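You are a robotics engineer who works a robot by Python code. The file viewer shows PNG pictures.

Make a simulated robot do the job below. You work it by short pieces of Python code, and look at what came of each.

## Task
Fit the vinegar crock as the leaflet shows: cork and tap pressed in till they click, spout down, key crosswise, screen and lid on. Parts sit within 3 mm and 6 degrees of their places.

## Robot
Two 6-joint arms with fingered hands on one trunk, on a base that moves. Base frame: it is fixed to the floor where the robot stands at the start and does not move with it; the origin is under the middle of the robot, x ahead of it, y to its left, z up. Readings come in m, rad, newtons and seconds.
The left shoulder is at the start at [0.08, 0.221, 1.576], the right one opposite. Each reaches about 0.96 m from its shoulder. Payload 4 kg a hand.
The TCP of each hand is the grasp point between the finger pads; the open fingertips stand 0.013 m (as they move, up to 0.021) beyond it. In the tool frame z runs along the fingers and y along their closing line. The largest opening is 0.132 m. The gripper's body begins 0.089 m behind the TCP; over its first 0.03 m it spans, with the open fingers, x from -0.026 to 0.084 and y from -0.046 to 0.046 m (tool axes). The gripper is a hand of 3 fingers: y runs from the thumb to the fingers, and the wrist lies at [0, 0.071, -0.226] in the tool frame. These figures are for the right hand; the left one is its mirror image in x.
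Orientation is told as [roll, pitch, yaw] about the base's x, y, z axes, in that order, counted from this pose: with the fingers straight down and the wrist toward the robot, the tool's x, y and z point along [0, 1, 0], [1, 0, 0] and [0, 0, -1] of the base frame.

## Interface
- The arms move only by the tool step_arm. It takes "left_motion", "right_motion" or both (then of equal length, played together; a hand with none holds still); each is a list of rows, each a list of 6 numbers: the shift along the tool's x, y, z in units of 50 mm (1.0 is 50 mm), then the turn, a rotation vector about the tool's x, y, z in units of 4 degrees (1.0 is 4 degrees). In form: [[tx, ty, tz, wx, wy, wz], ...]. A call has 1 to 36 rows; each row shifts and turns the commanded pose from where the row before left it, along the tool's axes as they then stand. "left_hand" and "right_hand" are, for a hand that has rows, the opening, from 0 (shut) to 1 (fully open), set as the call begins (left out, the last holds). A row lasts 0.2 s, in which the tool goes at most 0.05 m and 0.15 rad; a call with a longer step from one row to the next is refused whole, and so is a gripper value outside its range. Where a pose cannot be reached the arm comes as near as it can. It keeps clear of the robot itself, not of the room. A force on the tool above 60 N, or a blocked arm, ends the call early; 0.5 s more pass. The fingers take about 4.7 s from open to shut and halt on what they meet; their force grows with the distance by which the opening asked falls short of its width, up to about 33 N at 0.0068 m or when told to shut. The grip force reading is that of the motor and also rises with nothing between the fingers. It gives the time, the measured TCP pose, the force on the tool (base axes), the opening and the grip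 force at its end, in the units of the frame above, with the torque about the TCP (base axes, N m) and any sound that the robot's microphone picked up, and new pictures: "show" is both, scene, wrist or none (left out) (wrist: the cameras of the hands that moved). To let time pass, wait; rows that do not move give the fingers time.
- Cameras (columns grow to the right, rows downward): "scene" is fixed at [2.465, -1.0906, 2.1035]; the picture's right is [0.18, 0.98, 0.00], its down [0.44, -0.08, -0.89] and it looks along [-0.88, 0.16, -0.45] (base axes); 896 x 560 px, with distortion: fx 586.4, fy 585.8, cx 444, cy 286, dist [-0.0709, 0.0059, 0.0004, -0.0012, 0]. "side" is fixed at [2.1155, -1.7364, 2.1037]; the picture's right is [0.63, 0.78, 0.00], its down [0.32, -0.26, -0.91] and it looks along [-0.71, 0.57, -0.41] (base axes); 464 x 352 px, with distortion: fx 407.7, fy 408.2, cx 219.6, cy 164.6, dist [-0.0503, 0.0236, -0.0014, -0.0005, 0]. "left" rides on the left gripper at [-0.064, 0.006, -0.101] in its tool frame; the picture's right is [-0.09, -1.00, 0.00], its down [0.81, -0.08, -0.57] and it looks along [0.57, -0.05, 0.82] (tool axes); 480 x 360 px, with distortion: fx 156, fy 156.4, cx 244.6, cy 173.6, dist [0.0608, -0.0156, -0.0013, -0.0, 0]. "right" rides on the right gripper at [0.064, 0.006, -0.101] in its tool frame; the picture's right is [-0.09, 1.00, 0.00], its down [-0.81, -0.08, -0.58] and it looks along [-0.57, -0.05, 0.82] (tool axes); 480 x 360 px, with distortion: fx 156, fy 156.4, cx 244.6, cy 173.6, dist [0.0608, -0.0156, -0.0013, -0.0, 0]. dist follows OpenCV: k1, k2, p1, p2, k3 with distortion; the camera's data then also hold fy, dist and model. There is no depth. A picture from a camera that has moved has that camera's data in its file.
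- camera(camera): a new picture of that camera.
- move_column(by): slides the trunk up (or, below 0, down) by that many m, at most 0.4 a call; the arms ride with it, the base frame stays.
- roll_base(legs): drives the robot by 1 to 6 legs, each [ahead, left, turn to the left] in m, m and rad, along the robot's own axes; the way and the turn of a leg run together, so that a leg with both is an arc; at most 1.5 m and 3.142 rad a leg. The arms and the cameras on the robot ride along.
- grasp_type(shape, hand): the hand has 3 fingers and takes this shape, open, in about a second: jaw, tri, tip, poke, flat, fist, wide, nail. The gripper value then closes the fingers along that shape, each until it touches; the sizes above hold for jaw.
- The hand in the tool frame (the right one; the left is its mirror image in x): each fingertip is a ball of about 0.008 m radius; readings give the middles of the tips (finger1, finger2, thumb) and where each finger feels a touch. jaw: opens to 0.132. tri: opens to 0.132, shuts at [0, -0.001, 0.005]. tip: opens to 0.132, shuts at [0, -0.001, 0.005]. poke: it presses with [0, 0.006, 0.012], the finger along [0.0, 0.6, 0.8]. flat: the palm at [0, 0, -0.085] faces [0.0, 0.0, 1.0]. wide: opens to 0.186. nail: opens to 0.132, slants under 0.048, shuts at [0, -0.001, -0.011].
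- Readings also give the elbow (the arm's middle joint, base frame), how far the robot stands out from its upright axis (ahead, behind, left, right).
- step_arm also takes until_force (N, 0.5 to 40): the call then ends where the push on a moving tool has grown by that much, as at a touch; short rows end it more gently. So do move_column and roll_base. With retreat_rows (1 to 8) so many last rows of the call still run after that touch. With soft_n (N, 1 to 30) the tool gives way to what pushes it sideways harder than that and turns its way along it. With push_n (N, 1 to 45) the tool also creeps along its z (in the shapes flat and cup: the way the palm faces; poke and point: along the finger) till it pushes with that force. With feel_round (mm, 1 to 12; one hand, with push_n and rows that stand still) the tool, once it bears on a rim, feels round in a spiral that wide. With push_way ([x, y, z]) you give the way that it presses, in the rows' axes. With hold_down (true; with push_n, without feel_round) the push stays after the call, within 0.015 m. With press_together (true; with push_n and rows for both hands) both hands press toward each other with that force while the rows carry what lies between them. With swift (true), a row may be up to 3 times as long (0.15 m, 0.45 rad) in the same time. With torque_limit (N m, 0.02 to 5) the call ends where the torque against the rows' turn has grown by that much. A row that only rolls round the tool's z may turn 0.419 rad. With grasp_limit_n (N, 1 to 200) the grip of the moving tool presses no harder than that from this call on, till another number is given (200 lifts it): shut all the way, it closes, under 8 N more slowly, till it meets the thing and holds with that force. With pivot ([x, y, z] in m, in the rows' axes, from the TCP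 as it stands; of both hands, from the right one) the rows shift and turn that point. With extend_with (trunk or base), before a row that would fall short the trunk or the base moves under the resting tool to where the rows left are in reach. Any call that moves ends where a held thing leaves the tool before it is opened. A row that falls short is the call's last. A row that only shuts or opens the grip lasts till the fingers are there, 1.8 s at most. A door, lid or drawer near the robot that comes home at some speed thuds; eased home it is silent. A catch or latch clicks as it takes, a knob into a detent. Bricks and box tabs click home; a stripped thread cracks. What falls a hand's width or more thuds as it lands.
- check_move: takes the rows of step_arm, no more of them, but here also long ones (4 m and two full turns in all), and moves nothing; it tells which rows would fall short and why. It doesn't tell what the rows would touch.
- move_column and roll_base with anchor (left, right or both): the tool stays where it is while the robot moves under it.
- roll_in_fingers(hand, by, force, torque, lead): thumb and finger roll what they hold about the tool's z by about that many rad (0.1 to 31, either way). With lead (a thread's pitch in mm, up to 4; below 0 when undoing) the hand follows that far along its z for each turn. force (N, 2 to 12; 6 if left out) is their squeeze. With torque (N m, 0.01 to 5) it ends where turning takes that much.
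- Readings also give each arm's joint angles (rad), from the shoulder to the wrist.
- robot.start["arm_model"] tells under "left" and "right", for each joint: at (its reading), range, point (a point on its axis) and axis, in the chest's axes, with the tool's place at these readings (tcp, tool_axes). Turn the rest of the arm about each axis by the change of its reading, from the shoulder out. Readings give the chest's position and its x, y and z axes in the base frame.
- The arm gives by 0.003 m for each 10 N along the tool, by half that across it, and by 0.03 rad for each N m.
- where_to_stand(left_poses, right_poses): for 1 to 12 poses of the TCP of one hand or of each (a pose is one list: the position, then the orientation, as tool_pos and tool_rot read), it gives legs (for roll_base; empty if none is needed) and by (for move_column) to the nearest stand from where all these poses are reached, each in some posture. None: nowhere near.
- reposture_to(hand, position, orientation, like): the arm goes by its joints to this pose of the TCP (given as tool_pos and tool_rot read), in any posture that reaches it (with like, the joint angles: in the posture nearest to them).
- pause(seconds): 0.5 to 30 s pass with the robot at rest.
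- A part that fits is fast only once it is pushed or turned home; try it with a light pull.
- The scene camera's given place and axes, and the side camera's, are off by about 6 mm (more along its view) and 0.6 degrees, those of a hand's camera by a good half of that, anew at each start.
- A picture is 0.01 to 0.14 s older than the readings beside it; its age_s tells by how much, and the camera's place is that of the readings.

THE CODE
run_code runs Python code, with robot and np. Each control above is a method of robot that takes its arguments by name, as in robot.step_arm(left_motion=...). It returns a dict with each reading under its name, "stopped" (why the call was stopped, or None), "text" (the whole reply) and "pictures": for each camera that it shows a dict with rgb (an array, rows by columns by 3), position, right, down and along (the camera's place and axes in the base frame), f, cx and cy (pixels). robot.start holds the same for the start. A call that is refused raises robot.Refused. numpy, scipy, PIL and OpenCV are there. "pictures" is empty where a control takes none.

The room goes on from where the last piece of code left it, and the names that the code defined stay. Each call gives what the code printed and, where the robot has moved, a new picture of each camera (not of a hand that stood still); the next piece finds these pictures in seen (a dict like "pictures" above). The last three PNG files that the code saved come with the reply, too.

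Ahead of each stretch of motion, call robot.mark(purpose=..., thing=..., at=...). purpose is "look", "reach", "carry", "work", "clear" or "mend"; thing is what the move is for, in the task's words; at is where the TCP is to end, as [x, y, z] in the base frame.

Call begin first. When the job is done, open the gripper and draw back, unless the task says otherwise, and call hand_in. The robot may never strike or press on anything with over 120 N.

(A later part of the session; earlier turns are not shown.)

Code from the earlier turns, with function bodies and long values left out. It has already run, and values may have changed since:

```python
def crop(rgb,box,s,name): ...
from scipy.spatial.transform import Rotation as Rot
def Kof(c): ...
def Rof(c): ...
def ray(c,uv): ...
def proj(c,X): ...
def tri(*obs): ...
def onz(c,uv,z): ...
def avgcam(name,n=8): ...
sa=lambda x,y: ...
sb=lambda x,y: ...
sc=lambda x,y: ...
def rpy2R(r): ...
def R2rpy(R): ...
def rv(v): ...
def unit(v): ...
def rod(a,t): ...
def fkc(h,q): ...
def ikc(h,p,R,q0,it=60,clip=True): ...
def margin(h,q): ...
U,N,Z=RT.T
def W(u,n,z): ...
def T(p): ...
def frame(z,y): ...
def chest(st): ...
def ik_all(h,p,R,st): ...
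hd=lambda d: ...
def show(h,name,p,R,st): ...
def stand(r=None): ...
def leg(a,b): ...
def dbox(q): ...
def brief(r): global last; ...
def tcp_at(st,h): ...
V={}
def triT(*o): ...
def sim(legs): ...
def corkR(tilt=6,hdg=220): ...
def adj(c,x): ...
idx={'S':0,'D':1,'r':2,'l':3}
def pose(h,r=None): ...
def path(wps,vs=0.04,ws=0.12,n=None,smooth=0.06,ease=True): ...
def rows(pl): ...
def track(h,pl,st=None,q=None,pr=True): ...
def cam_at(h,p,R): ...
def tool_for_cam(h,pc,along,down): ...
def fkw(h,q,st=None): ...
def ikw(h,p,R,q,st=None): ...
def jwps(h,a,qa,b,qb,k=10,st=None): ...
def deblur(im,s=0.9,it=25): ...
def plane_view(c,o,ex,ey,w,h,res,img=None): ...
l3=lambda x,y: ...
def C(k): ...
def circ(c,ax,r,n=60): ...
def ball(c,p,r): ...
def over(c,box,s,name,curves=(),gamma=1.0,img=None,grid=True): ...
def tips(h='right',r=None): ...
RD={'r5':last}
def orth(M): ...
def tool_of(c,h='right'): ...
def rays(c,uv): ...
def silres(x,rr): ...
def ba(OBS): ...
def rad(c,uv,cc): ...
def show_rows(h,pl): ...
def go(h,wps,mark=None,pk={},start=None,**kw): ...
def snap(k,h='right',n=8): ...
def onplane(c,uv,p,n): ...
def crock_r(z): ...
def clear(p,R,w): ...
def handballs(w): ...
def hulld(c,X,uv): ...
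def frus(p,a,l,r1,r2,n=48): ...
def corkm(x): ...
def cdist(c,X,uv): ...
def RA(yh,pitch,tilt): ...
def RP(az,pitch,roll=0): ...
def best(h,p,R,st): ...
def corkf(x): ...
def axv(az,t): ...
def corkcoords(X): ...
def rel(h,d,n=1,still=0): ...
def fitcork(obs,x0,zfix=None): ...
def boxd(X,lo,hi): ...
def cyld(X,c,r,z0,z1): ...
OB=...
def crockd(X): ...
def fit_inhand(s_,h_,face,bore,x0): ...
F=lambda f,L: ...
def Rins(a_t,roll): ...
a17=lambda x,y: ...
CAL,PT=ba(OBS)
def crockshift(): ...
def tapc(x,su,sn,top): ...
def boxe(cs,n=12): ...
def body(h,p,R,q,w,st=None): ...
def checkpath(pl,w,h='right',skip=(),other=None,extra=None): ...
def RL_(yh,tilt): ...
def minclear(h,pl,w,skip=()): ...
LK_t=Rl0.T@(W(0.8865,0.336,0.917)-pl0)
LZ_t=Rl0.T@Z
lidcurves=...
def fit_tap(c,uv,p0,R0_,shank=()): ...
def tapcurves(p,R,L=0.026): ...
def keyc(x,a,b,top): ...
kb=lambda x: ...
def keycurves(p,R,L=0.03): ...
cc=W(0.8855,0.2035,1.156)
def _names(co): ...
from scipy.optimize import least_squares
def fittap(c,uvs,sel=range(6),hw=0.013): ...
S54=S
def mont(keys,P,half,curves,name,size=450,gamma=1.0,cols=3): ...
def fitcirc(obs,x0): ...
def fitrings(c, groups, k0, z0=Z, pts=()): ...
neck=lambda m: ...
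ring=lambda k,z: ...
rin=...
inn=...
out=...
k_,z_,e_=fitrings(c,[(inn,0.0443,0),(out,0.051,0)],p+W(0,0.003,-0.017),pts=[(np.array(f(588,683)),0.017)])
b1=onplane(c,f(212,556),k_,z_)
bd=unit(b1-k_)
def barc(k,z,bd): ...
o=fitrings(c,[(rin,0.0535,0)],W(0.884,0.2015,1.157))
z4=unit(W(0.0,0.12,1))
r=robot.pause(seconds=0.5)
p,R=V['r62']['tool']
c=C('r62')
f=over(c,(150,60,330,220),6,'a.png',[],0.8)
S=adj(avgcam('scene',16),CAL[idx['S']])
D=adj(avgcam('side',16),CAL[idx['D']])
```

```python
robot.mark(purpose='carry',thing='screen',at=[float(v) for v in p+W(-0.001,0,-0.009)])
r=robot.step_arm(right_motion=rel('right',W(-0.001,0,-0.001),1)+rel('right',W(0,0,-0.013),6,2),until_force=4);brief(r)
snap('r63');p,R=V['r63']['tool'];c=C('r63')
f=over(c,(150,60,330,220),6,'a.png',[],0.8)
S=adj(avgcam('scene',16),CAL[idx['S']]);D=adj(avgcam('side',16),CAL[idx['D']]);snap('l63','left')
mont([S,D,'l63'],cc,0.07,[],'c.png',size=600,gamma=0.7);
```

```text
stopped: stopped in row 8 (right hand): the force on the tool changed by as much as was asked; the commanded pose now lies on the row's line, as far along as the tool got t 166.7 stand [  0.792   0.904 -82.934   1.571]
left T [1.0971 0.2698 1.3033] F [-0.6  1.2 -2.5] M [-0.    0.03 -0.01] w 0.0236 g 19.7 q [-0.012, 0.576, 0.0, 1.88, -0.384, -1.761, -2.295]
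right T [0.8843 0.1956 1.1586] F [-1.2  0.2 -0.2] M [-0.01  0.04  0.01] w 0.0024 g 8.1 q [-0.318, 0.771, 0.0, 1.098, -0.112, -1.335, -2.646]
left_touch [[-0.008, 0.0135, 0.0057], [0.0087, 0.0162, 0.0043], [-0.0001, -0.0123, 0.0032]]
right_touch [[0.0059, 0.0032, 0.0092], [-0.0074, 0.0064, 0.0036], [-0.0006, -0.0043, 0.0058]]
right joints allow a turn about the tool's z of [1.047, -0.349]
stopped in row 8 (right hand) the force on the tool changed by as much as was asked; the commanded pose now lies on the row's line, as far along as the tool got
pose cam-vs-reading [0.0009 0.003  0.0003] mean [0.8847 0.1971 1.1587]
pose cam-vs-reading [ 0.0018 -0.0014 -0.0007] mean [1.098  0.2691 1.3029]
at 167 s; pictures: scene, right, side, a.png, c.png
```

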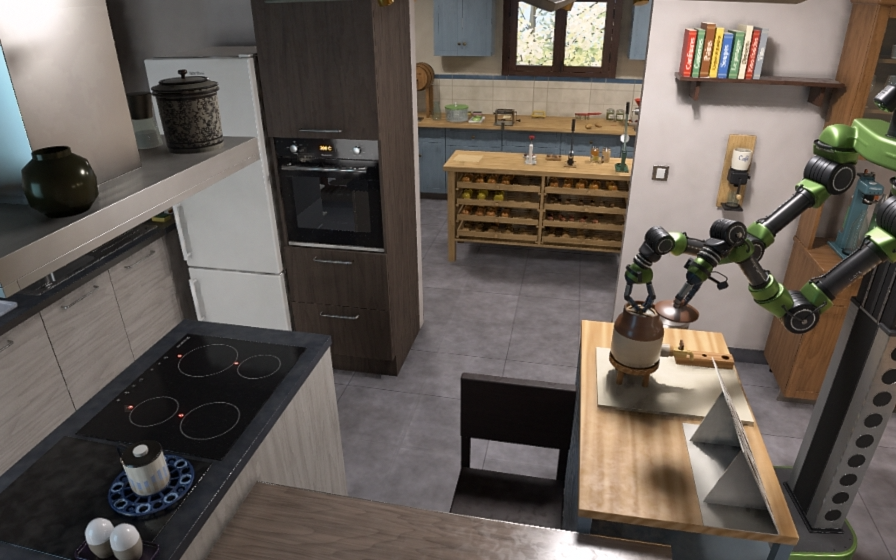

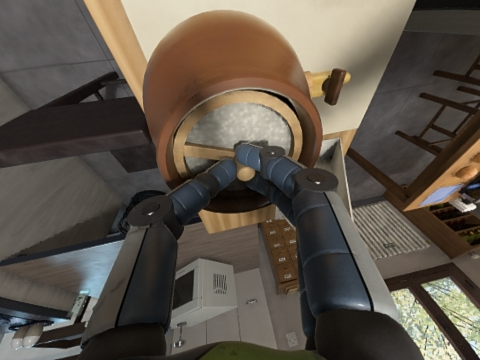

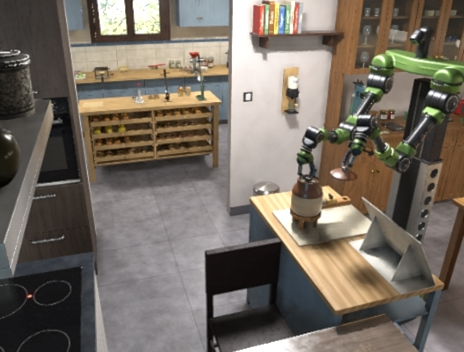

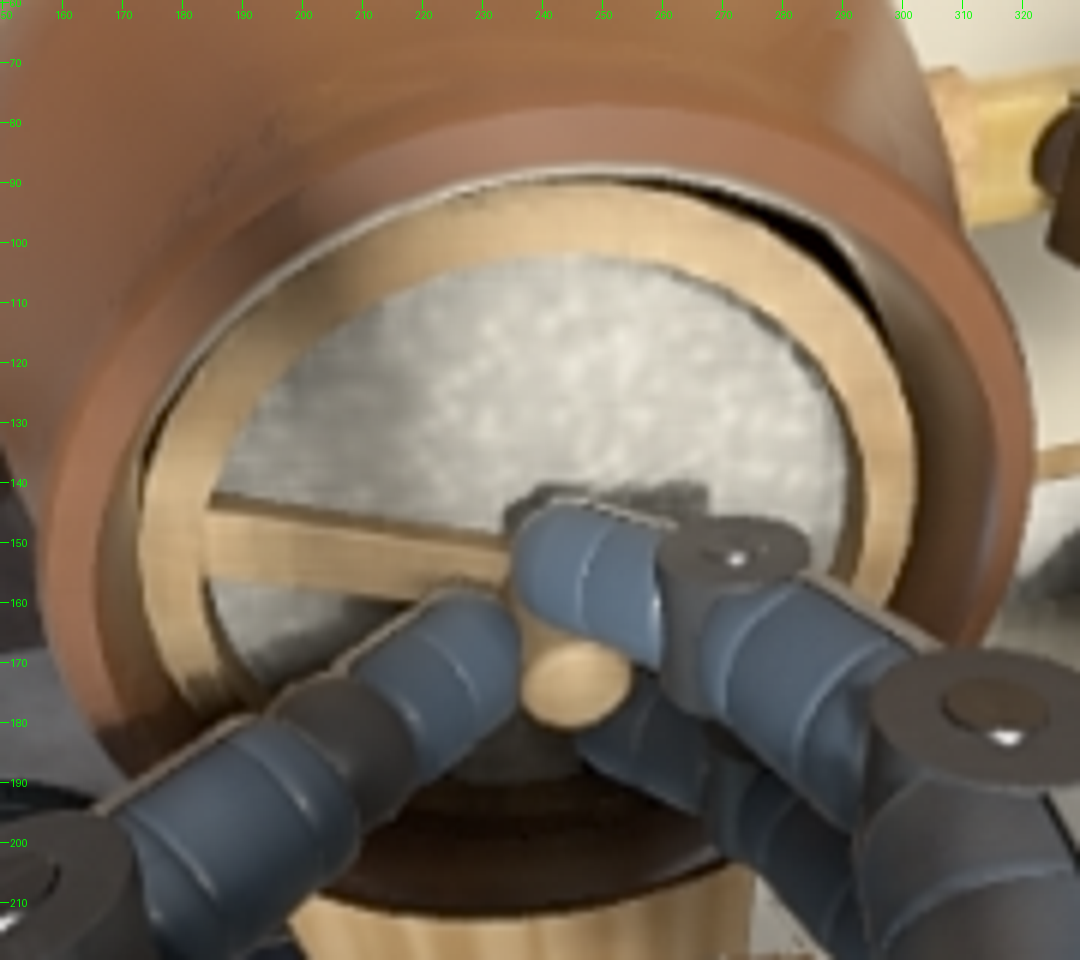

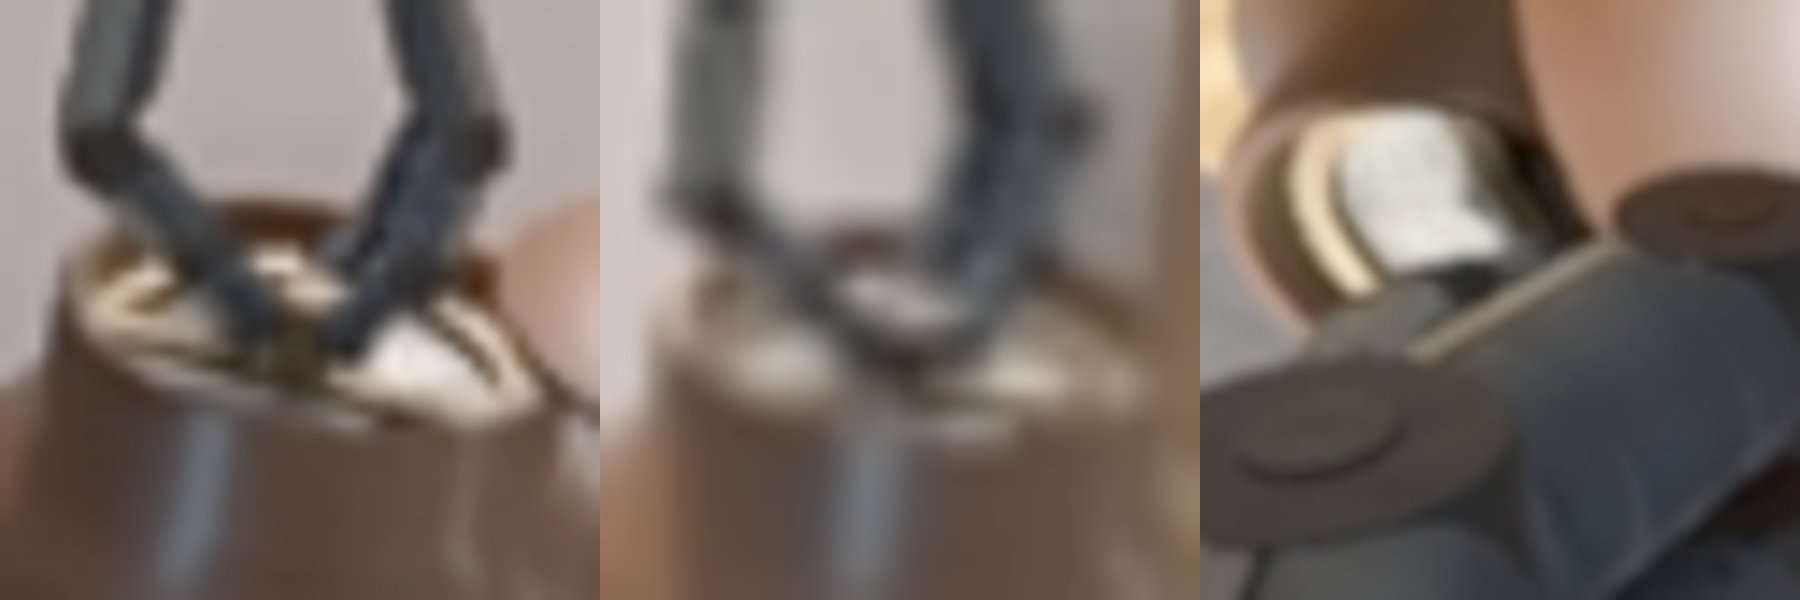

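```python
robot.mark(purpose='clear',thing='screen',at=[float(v) for v in p+W(0,0.002,0.05)])
r=robot.step_arm(right_motion=rel('right',W(-0.0003,0.0012,0.0006),3,1)+rel('right',W(0,0.0005,0.01),1)+rel('right',W(0,0,0.04),2),right_hand=0.18);brief(r)
snap('r64');p,R=V['r64']['tool'];c=C('r64')
f=over(c,(150,50,310,190),7,'a.png',[],0.8)
S=adj(avgcam('scene',16),CAL[idx['S']]);D=adj(avgcam('side',16),CAL[idx['D']]);snap('l64','left');S64=S;D64=D
mont([S,S54,'l64','l46'],cc,0.07,[],'c.png',size=560,gamma=0.7,cols=2);
```

```text
stopped: None t 169.4 stand [  0.792   0.904 -82.934   1.571]
left T [1.0975 0.2701 1.3033] F [ 0.1  0.7 -1.7] M [ 0.   -0.01  0.  ] w 0.0237 g 20.3 q [-0.012, 0.574, 0.0, 1.88, -0.384, -1.761, -2.295]
right T [0.8849 0.199  1.209 ] F [ 0.1 -0.6  0.1] M [ 0.01 -0.02  0.01] w 0.0266 g 0.0 q [-0.319, 0.805, 0.0, 1.187, -0.106, -1.454, -2.658]
left_touch [[-0.0079, 0.0141, 0.0066], [0.0092, 0.0158, 0.0038], [0.0003, -0.0132, 0.0023]]
right joints allow a turn about the tool's z of [1.222, -0.349]
pose cam-vs-reading [-0.0004  0.0004  0.0009] mean [0.8847 0.1992 1.2095]
pose cam-vs-reading [ 0.0017 -0.0013 -0.0007] mean [1.0984 0.2694 1.303 ]
at 169 s; pictures: scene, right, side, a.png, c.png
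```

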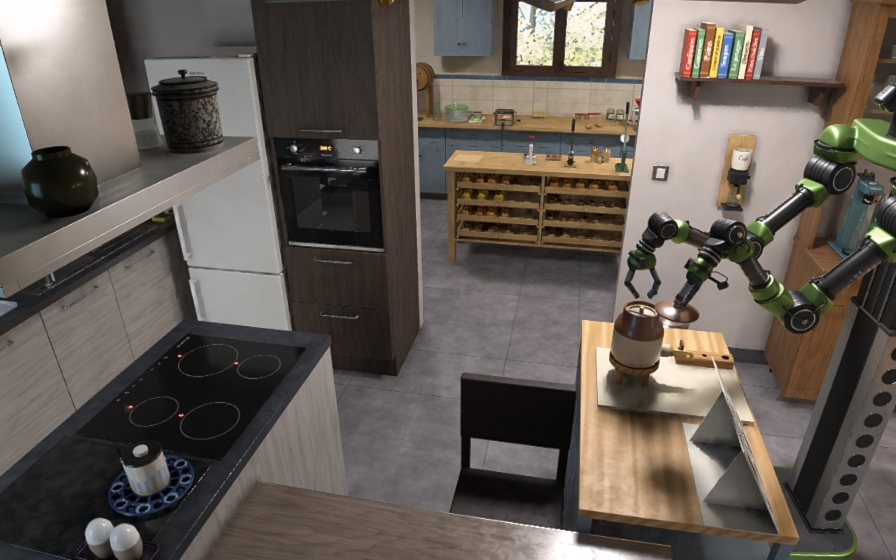

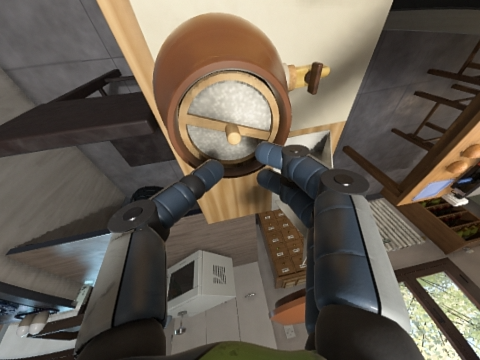

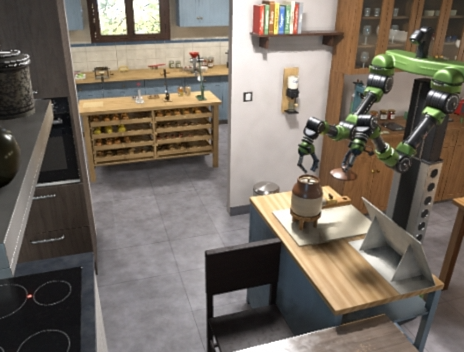

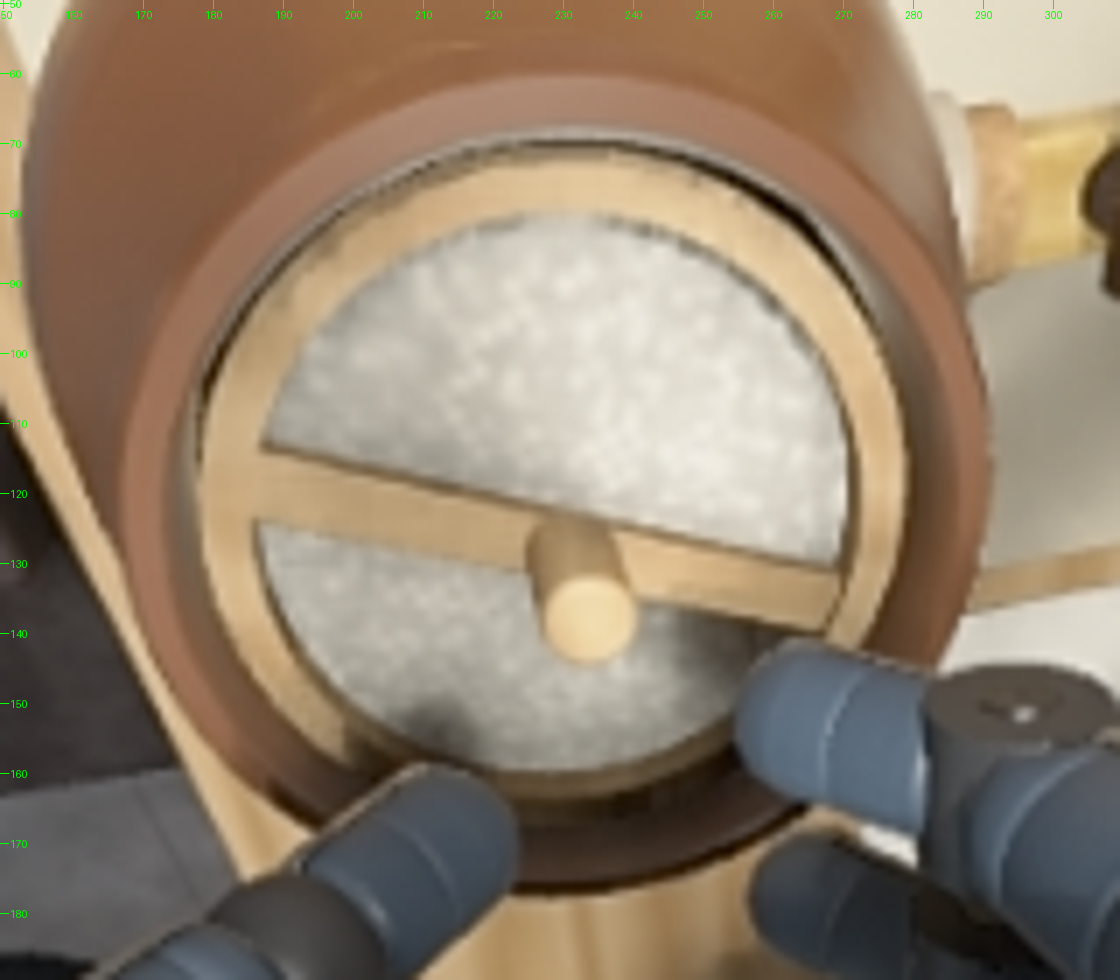

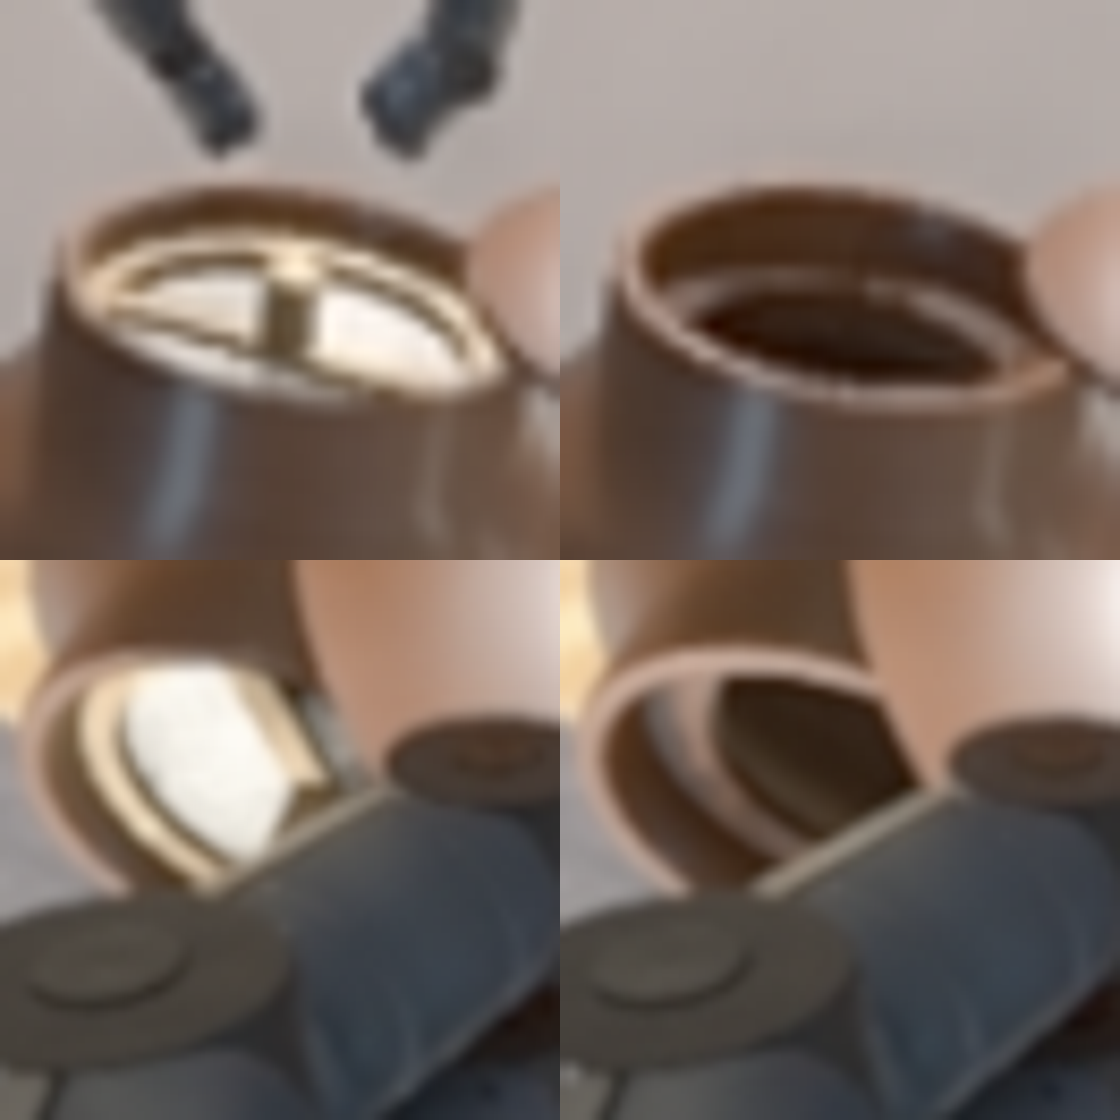

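```python
rin=np.array([f(*q_) for q_ in [(163,500),(190,350),(270,240),(400,155),(570,123),(730,155),(860,248),(930,360),(950,480),(915,640),(760,818),(570,878),(260,755),(190,640)]])
for z0 in (1.156,1.159):
    P=np.array([T(onz(c,q_,z0))[:2] for q_ in rin]);s=least_squares(lambda x:np.linalg.norm(P-x[:2],axis=1)-x[2],[0.885,0.2,0.05]);print(z0,s.x,np.round(s.fun*1000,1))
inn=np.array([f(*q_) for q_ in [(560,210),(400,250),(290,360),(252,530),(300,670),(400,758),(560,797),(700,765),(850,570),(858,470),(815,335),(700,238)]])
out=np.array([f(*q_) for q_ in [(560,158),(245,335),(198,490),(255,685),(908,480),(885,610),(860,310),(740,198)]])
k_,z_,e_=fitrings(c,[(inn,0.0443,0),(out,0.051,0)],W(0.885,0.202,1.145),pts=[(np.array(f(591,620)),0.017)]);print(T(k_),T(z_),e_)
pL,RLf=pose('left');print(T(pL),[np.round(T(RLf[:,i]),2) for i in range(3)],T(RLf@LZ_t),LK_t)
MC=W(0.885,0.2025,1.156)
RLv=rv(np.cross(RLf@LZ_t,Z))@RLf
for dy in (0,-10,-20,-30):
    Rl=rod(Z,np.radians(dy))@RLv;print(dy)
    track('left',[(pL,RLf),(MC+0.09*Z-Rl@LK_t,Rl),(MC+0.029*Z-Rl@LK_t,Rl)])
for k in V:
    if k[0]=='r' and k in RD and int(k[1:])>=30:
        pl_,Rl_=pose('left',RD[k]);P=pl_+Rl_@LK_t-0.03*Z;c_=C(k);uv=proj(c_,np.array([P]))[0]
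        if unit(P-c_['position'])@c_['along']>0.45 and 0<uv[0]<480 and 0<uv[1]<360: print(k,np.round(uv))
mont([S,D,'l64'],pL+RLf@LK_t-0.025*Z,0.08,[],'b.png',size=600,gamma=0.7);
mont([S,D,'l64'],pL+RLf@LK_t-0.025*Z,0.08,lidcurves(pL,RLf),'c.png',size=600,gamma=0.7);
```

```text
1.156 [0.8837 0.2013 0.0538] [-0.4  0.5  0.3  0.1 -0.1  0.1  0.1  0.2 -0.3 -0.7  0.3  0.7 -0.2 -0.7]
1.159 [0.8821 0.2012 0.0526] [-0.4  0.5  0.3  0.1 -0.1  0.1  0.1  0.2 -0.3 -0.7  0.3  0.7 -0.2 -0.7]
[0.8848 0.2013 1.1453] [-0.004   0.0002  1.    ] [ 0.5  1.1  0.8  0.1  0.1 -0.3 -0.3  0.3 -0.6 -0.5  0.7  0.8 -1.9 -1.
 -0.   0.6  0.2  0.6  0.1 -0.6 -0.3  0.2]
[1.0975 0.2701 1.3033] [array([-0.47, -0.82,  0.33]), array([-0.86,  0.5 ,  0.  ]), array([-0.16, -0.28, -0.95])] [-0.0007  0.0034  1.    ] [0.0009 0.0022 0.003 ]
0
0 [1.098 0.27  1.303] [-0.01  0.58  0.    1.85 -0.38 -1.74 -2.29] e0.0001 m0.26 elb [1.05 0.62 1.28] wr [1.07 0.37 1.52]
1 [0.888 0.203 1.249] [-0.4   0.69  0.    1.45 -0.59 -1.63 -1.9 ] e0.0000 m0.38 elb [0.95 0.6  1.31] wr [0.86 0.3  1.46]
2 [0.888 0.203 1.188] [-0.4   0.62  0.    1.38 -0.59 -1.52 -1.82] e0.0000 m0.49 elb [0.95 0.62 1.29] wr [0.86 0.3  1.4 ]
-10
0 [1.098 0.27  1.303] [-0.01  0.58  0.    1.85 -0.38 -1.74 -2.29] e0.0001 m0.26 elb [1.05 0.62 1.28] wr [1.07 0.37 1.52]
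1 [0.888 0.202 1.249] [-0.37  0.67  0.    1.48 -0.48 -1.56 -2.05] e0.0000 m0.45 elb [0.96 0.6  1.3 ] wr [0.88 0.3  1.46]
2 [0.888 0.202 1.188] [-0.37  0.61  0.    1.41 -0.49 -1.43 -1.99] e0.0000 m0.57 elb [0.96 0.62 1.29] wr [0.88 0.3  1.4 ]
-20
0 [1.098 0.27  1.303] [-0.01  0.58  0.    1.85 -0.38 -1.74 -2.29] e0.0001 m0.26 elb [1.05 0.62 1.28] wr [1.07 0.37 1.52]
1 [0.888 0.202 1.249] [-0.34  0.67  0.    1.5  -0.36 -1.49 -2.21] e0.0000 m0.52 elb [0.96 0.6  1.3 ] wr [0.9  0.3  1.46]
2 [0.888 0.202 1.188] [-0.34  0.6   0.    1.43 -0.37 -1.36 -2.16] e0.0000 m0.65 elb [0.97 0.62 1.28] wr [0.9 0.3 1.4]
-30
0 [1.098 0.27  1.303] [-0.01  0.58  0.    1.85 -0.38 -1.74 -2.29] e0.0001 m0.26 elb [1.05 0.62 1.28] wr [1.07 0.37 1.52]
1 [0.888 0.202 1.249] [-0.31  0.67  0.    1.49 -0.23 -1.44 -2.37] e0.0000 m0.57 elb [0.97 0.6  1.3 ] wr [0.92 0.3  1.46]
2 [0.888 0.202 1.188] [-0.31  0.6   0.    1.42 -0.23 -1.31 -2.34] e0.0000 m0.66 elb [0.98 0.62 1.28] wr [0.92 0.3  1.4 ]
r58 [323. 352.]
r61 [333. 347.]
r62 [332. 346.]
r64 [313. 303.]
at 169 s; pictures: b.png, c.png
```

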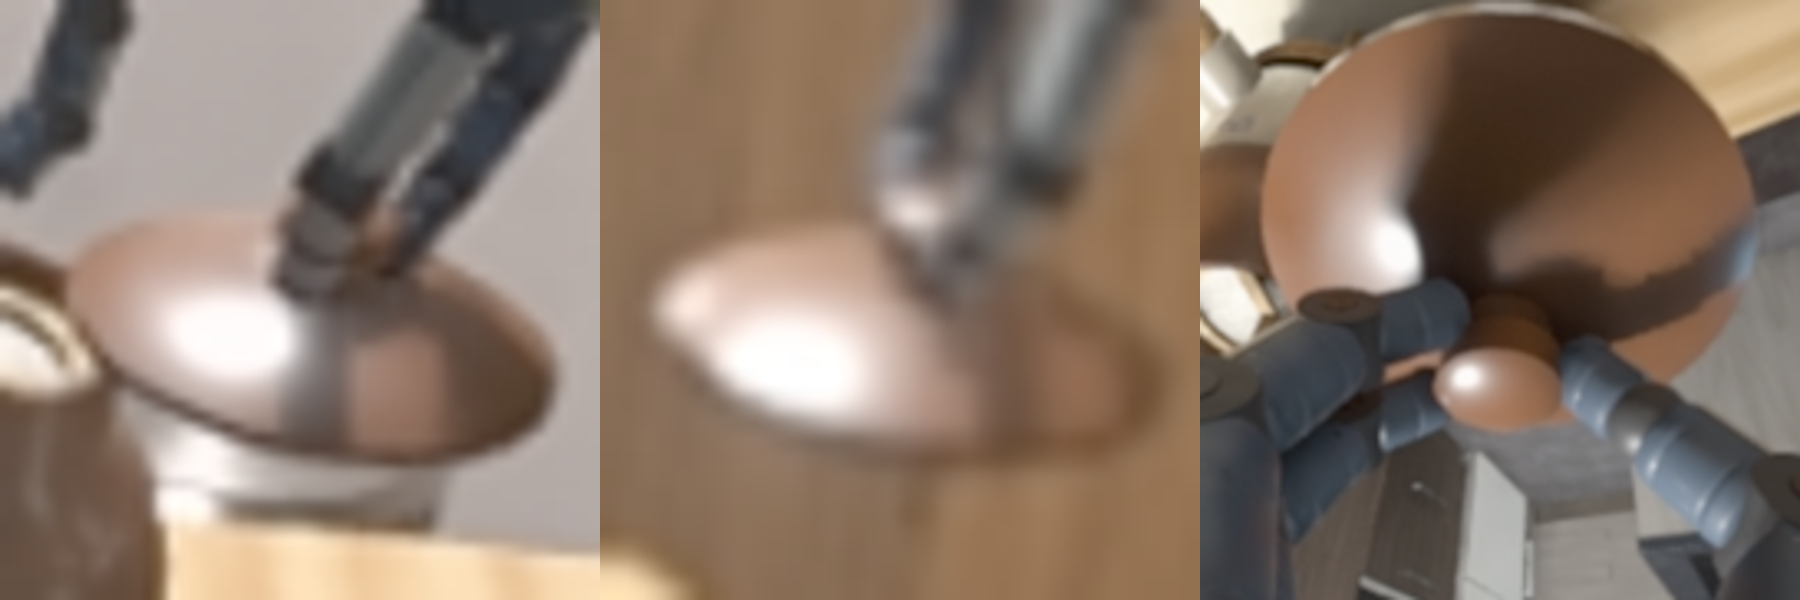

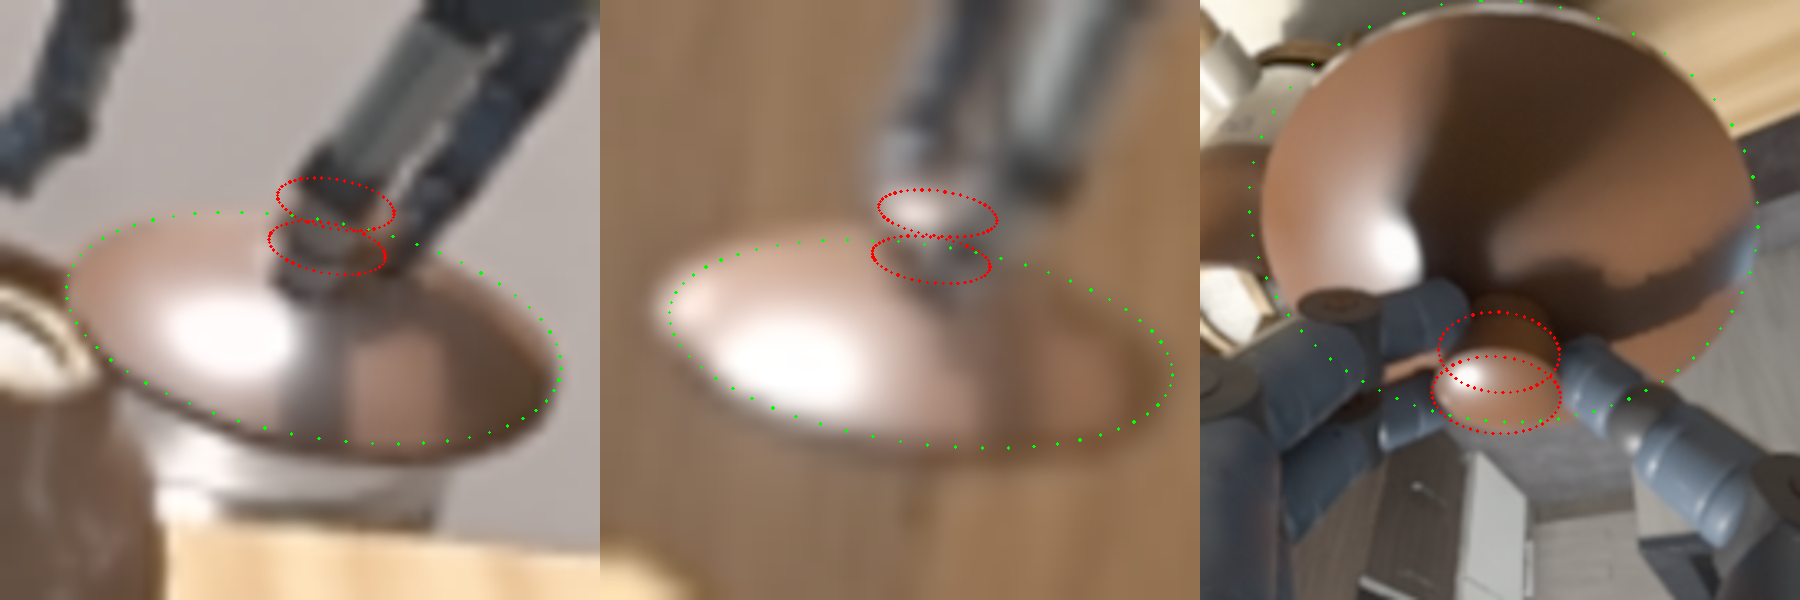

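```python
OB.pop('lid',None);OB.pop('screen',None)
pR,RR=V['r64']['tool'];pL,RLf=V['l64']['tool']
R_L=rod(Z,np.radians(-12))@RLv
pH=MC+(0.042+0.015)*Z-R_L@LK_t
R_P=RP(152,108);pP=W(0.665,0.32,1.17)
plR=path([(pR,RR),(W(0.80,0.24,1.225),Rot.from_matrix([RR,R_P]).mean([0.62,0.38]).as_matrix()),(pP,R_P)],n=11)
plL=path([(pL,RLf),(pH+W(0.07,0.02,0.045),R_L),(pH+W(0.012,0.003,0.022),R_L),(pH,R_L)],n=11)
plR=plR+[plR[-1]]*2;plL=[plL[0]]*2+plL
exL=[np.r_[q_,0.006] for q_ in circ(LK_t-0.036*LZ_t,LZ_t,0.057,24)]
checkpath(plR,0.06,other=('left',plL,0.024))
checkpath(plL,0.024,h='left',other=('right',plR,0.06),extra=exL)
print(robot.check_move(right_motion=rows(plR),left_motion=rows(plL))['text'])
```

```text
0 [0.885 0.199 1.209] [-0.32  0.82  0.    1.13 -0.11 -1.43 -2.66] e0.000 [(0.031, 'crock'), (0.166, 'boss')] arms 0.164
1 [0.874 0.204 1.211] [-0.31  0.79  0.    1.21 -0.11 -1.46 -2.65] e0.000 [(0.033, 'crock'), (0.169, 'boss')] arms 0.169
2 [0.851 0.216 1.216] [-0.28  0.72  0.    1.35 -0.13 -1.51 -2.63] e0.000 [(0.038, 'crock'), (0.177, 'boss')] arms 0.181
3 [0.827 0.227 1.22 ] [-0.26  0.65  0.    1.48 -0.14 -1.55 -2.61] e0.000 [(0.043, 'crock'), (0.187, 'boss')] arms 0.186
4 [0.804 0.238 1.222] [-0.23  0.59  0.    1.59 -0.15 -1.58 -2.59] e0.000 [(0.053, 'crock'), (0.197, 'key')] arms 0.182
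5 [0.782 0.251 1.217] [-0.2   0.52  0.    1.69 -0.16 -1.59 -2.57] e0.000 [(0.064, 'crock'), (0.194, 'key')] arms 0.180
6 [0.76  0.263 1.209] [-0.17  0.45  0.    1.78 -0.17 -1.59 -2.55] e0.000 [(0.079, 'crock'), (0.189, 'key')] arms 0.180
7 [0.739 0.276 1.2  ] [-0.14  0.39  0.    1.85 -0.18 -1.57 -2.52] e0.000 [(0.099, 'crock'), (0.188, 'key')] arms 0.180
8 [0.718 0.289 1.191] [-0.11  0.32  0.    1.92 -0.18 -1.56 -2.5 ] e0.000 [(0.119, 'crock'), (0.19, 'key')] arms 0.182
9 [0.696 0.302 1.183] [-0.08  0.25  0.    1.99 -0.19 -1.53 -2.48] e0.000 [(0.14, 'crock'), (0.195, 'key')] arms 0.185
10 [0.675 0.314 1.174] [-0.04  0.18  0.    2.04 -0.19 -1.5  -2.46] e0.000 [(0.161, 'crock'), (0.203, 'key')] arms 0.189
11 [0.665 0.32  1.17 ] [-0.02  0.15  0.    2.07 -0.19 -1.49 -2.45] e0.000 [(0.169, 'crock'), (0.208, 'key')] arms 0.180
12 [0.665 0.32  1.17 ] [-0.02  0.15  0.    2.07 -0.19 -1.49 -2.45] e0.000 [(0.169, 'crock'), (0.208, 'key')] arms 0.165
13 [0.665 0.32  1.17 ] [-0.02  0.15  0.    2.07 -0.19 -1.49 -2.45] e0.000 [(0.169, 'crock'), (0.208, 'key')] arms 0.159
0 [1.098 0.269 1.303] [-0.01  0.59  0.    1.84 -0.38 -1.74 -2.29] e0.000 [(0.128, 'leaflet'), (0.141, 'crock')] arms 0.132
1 [1.098 0.269 1.303] [-0.01  0.59  0.    1.84 -0.38 -1.74 -2.29] e0.000 [(0.128, 'leaflet'), (0.141, 'crock')] arms 0.140
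2 [1.098 0.269 1.303] [-0.01  0.59  0.    1.84 -0.38 -1.74 -2.29] e0.000 [(0.128, 'leaflet'), (0.141, 'crock')] arms 0.160
3 [1.088 0.266 1.3  ] [-0.03  0.58  0.    1.83 -0.38 -1.73 -2.28] e0.000 [(0.125, 'leaflet'), (0.131, 'crock')] arms 0.170
4 [1.066 0.259 1.293] [-0.07  0.58  0.    1.81 -0.38 -1.71 -2.27] e0.000 [(0.111, 'crock'), (0.118, 'leaflet')] arms 0.170
5 [1.043 0.251 1.286] [-0.11  0.59  0.    1.78 -0.39 -1.69 -2.26] e0.000 [(0.093, 'crock'), (0.112, 'leaflet')] arms 0.170
6 [1.021 0.243 1.28 ] [-0.14  0.59  0.    1.75 -0.39 -1.66 -2.24] e0.000 [(0.078, 'crock'), (0.106, 'leaflet')] arms 0.172
7 [0.998 0.236 1.273] [-0.18  0.6   0.    1.71 -0.39 -1.64 -2.23] e0.000 [(0.068, 'crock'), (0.105, 'leaflet')] arms 0.175
8 [0.976 0.228 1.266] [-0.22  0.6   0.    1.67 -0.39 -1.61 -2.22] e0.000 [(0.061, 'crock'), (0.108, 'leaflet')] arms 0.179
9 [0.954 0.221 1.258] [-0.25  0.61  0.    1.63 -0.4  -1.58 -2.19] e0.000 [(0.054, 'crock'), (0.116, 'leaflet')] arms 0.185
10 [0.931 0.215 1.25 ] [-0.29  0.62  0.    1.58 -0.42 -1.56 -2.15] e0.000 [(0.045, 'crock'), (0.127, 'leaflet')] arms 0.189
11 [0.91  0.208 1.24 ] [-0.33  0.64  0.    1.53 -0.44 -1.53 -2.11] e0.000 [(0.036, 'crock'), (0.139, 'leaflet')] arms 0.180
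12 [0.894 0.204 1.225] [-0.35  0.64  0.    1.48 -0.46 -1.5  -2.07] e0.000 [(0.02, 'crock'), (0.147, 'leaflet')] arms 0.165
13 [0.888 0.202 1.216] [-0.36  0.63  0.    1.45 -0.46 -1.48 -2.05] e0.000 [(0.011, 'crock'), (0.146, 'boss')] arms 0.159
every row is in reach
left fingertips at the last pose, as now bent (base frame): [[0.899, -0.125, 1.207], [0.878, -0.134, 1.215], [0.905, -0.163, 1.213]]
right fingertips at the last pose, as now bent (base frame): [[0.745, 0.065, 1.161], [0.759, 0.048, 1.168], [0.72, 0.031, 1.165]]
at 169 s; pictures: scene, side
```

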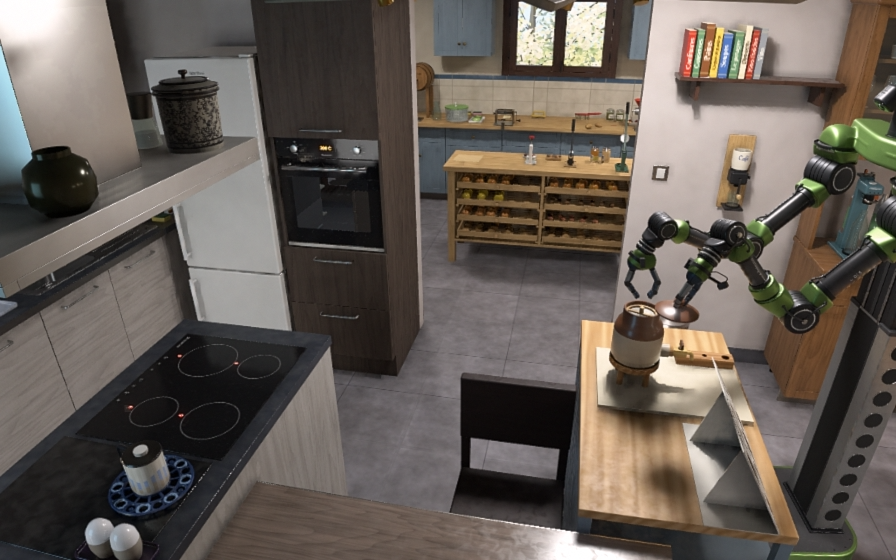

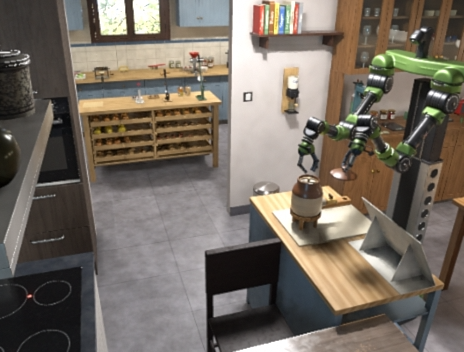

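```python
pP=W(0.69,0.305,1.125)
plR=path([(pR,RR),(W(0.79,0.245,1.22),Rot.from_matrix([RR,R_P]).mean([0.6,0.4]).as_matrix()),(pP,R_P)],n=11);plR=plR+[plR[-1]]*2
print(minclear('right',plR,0.06));ck=robot.check_move(right_motion=rows(plR),left_motion=rows(plL))['text']
if 'fall short' not in ck:
    robot.mark(purpose='carry',thing='lid',at=[float(v) for v in pH])
    r=robot.step_arm(right_motion=rows(plR),left_motion=rows(plL),right_hand=0.5);brief(r)
    snap('r65');snap('l65','left');pL,RLf=V['l65']['tool'];print(T(pH))
    S=adj(avgcam('scene',16),CAL[idx['S']]);D=adj(avgcam('side',16),CAL[idx['D']])
    fs=mont(['r65','l65',S,D],MC+0.02*Z,0.085,[],'a.png',size=680,gamma=0.7,cols=2)
    mont(['r65','l65',S,D],MC+0.02*Z,0.085,lidcurves(pL,RLf)+[circ(MC,Z,0.0585,120)],'b.png',size=680,gamma=0.7,cols=2);
```

```text
(0.031, 'crock')
stopped: None t 173.3 stand [  0.792   0.904 -82.934   1.572]
left T [0.8867 0.206  1.2161] F [-0.2 -0.2 -2.6] M [-0.    0.03 -0.01] w 0.0237 g 20.3 q [-0.368, 0.611, 0.0, 1.501, -0.466, -1.499, -2.054]
right T [0.6884 0.304  1.1234] F [ 0.1 -0.2 -0.1] M [-0.01  0.02  0.  ] w 0.0654 g 0.2 q [-0.072, 0.131, 0.0, 1.951, -0.222, -1.358, -2.382]
left_touch [[-0.0074, 0.0135, 0.0055], [0.0091, 0.0161, 0.0046], [-0.0005, -0.0128, 0.003]]
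left joints allow a turn about the tool's z of [0.873, -0.873]
right joints allow a turn about the tool's z of [1.047, -0.524]
pose cam-vs-reading [0.0022 0.0009 0.0016] mean [0.6895 0.3044 1.1242]
pose cam-vs-reading [ 0.0009 -0.0002 -0.0009] mean [0.8872 0.2059 1.2156]
[0.8879 0.2024 1.2155]
at 173 s; pictures: scene, right, left, side, a.png, b.png
```

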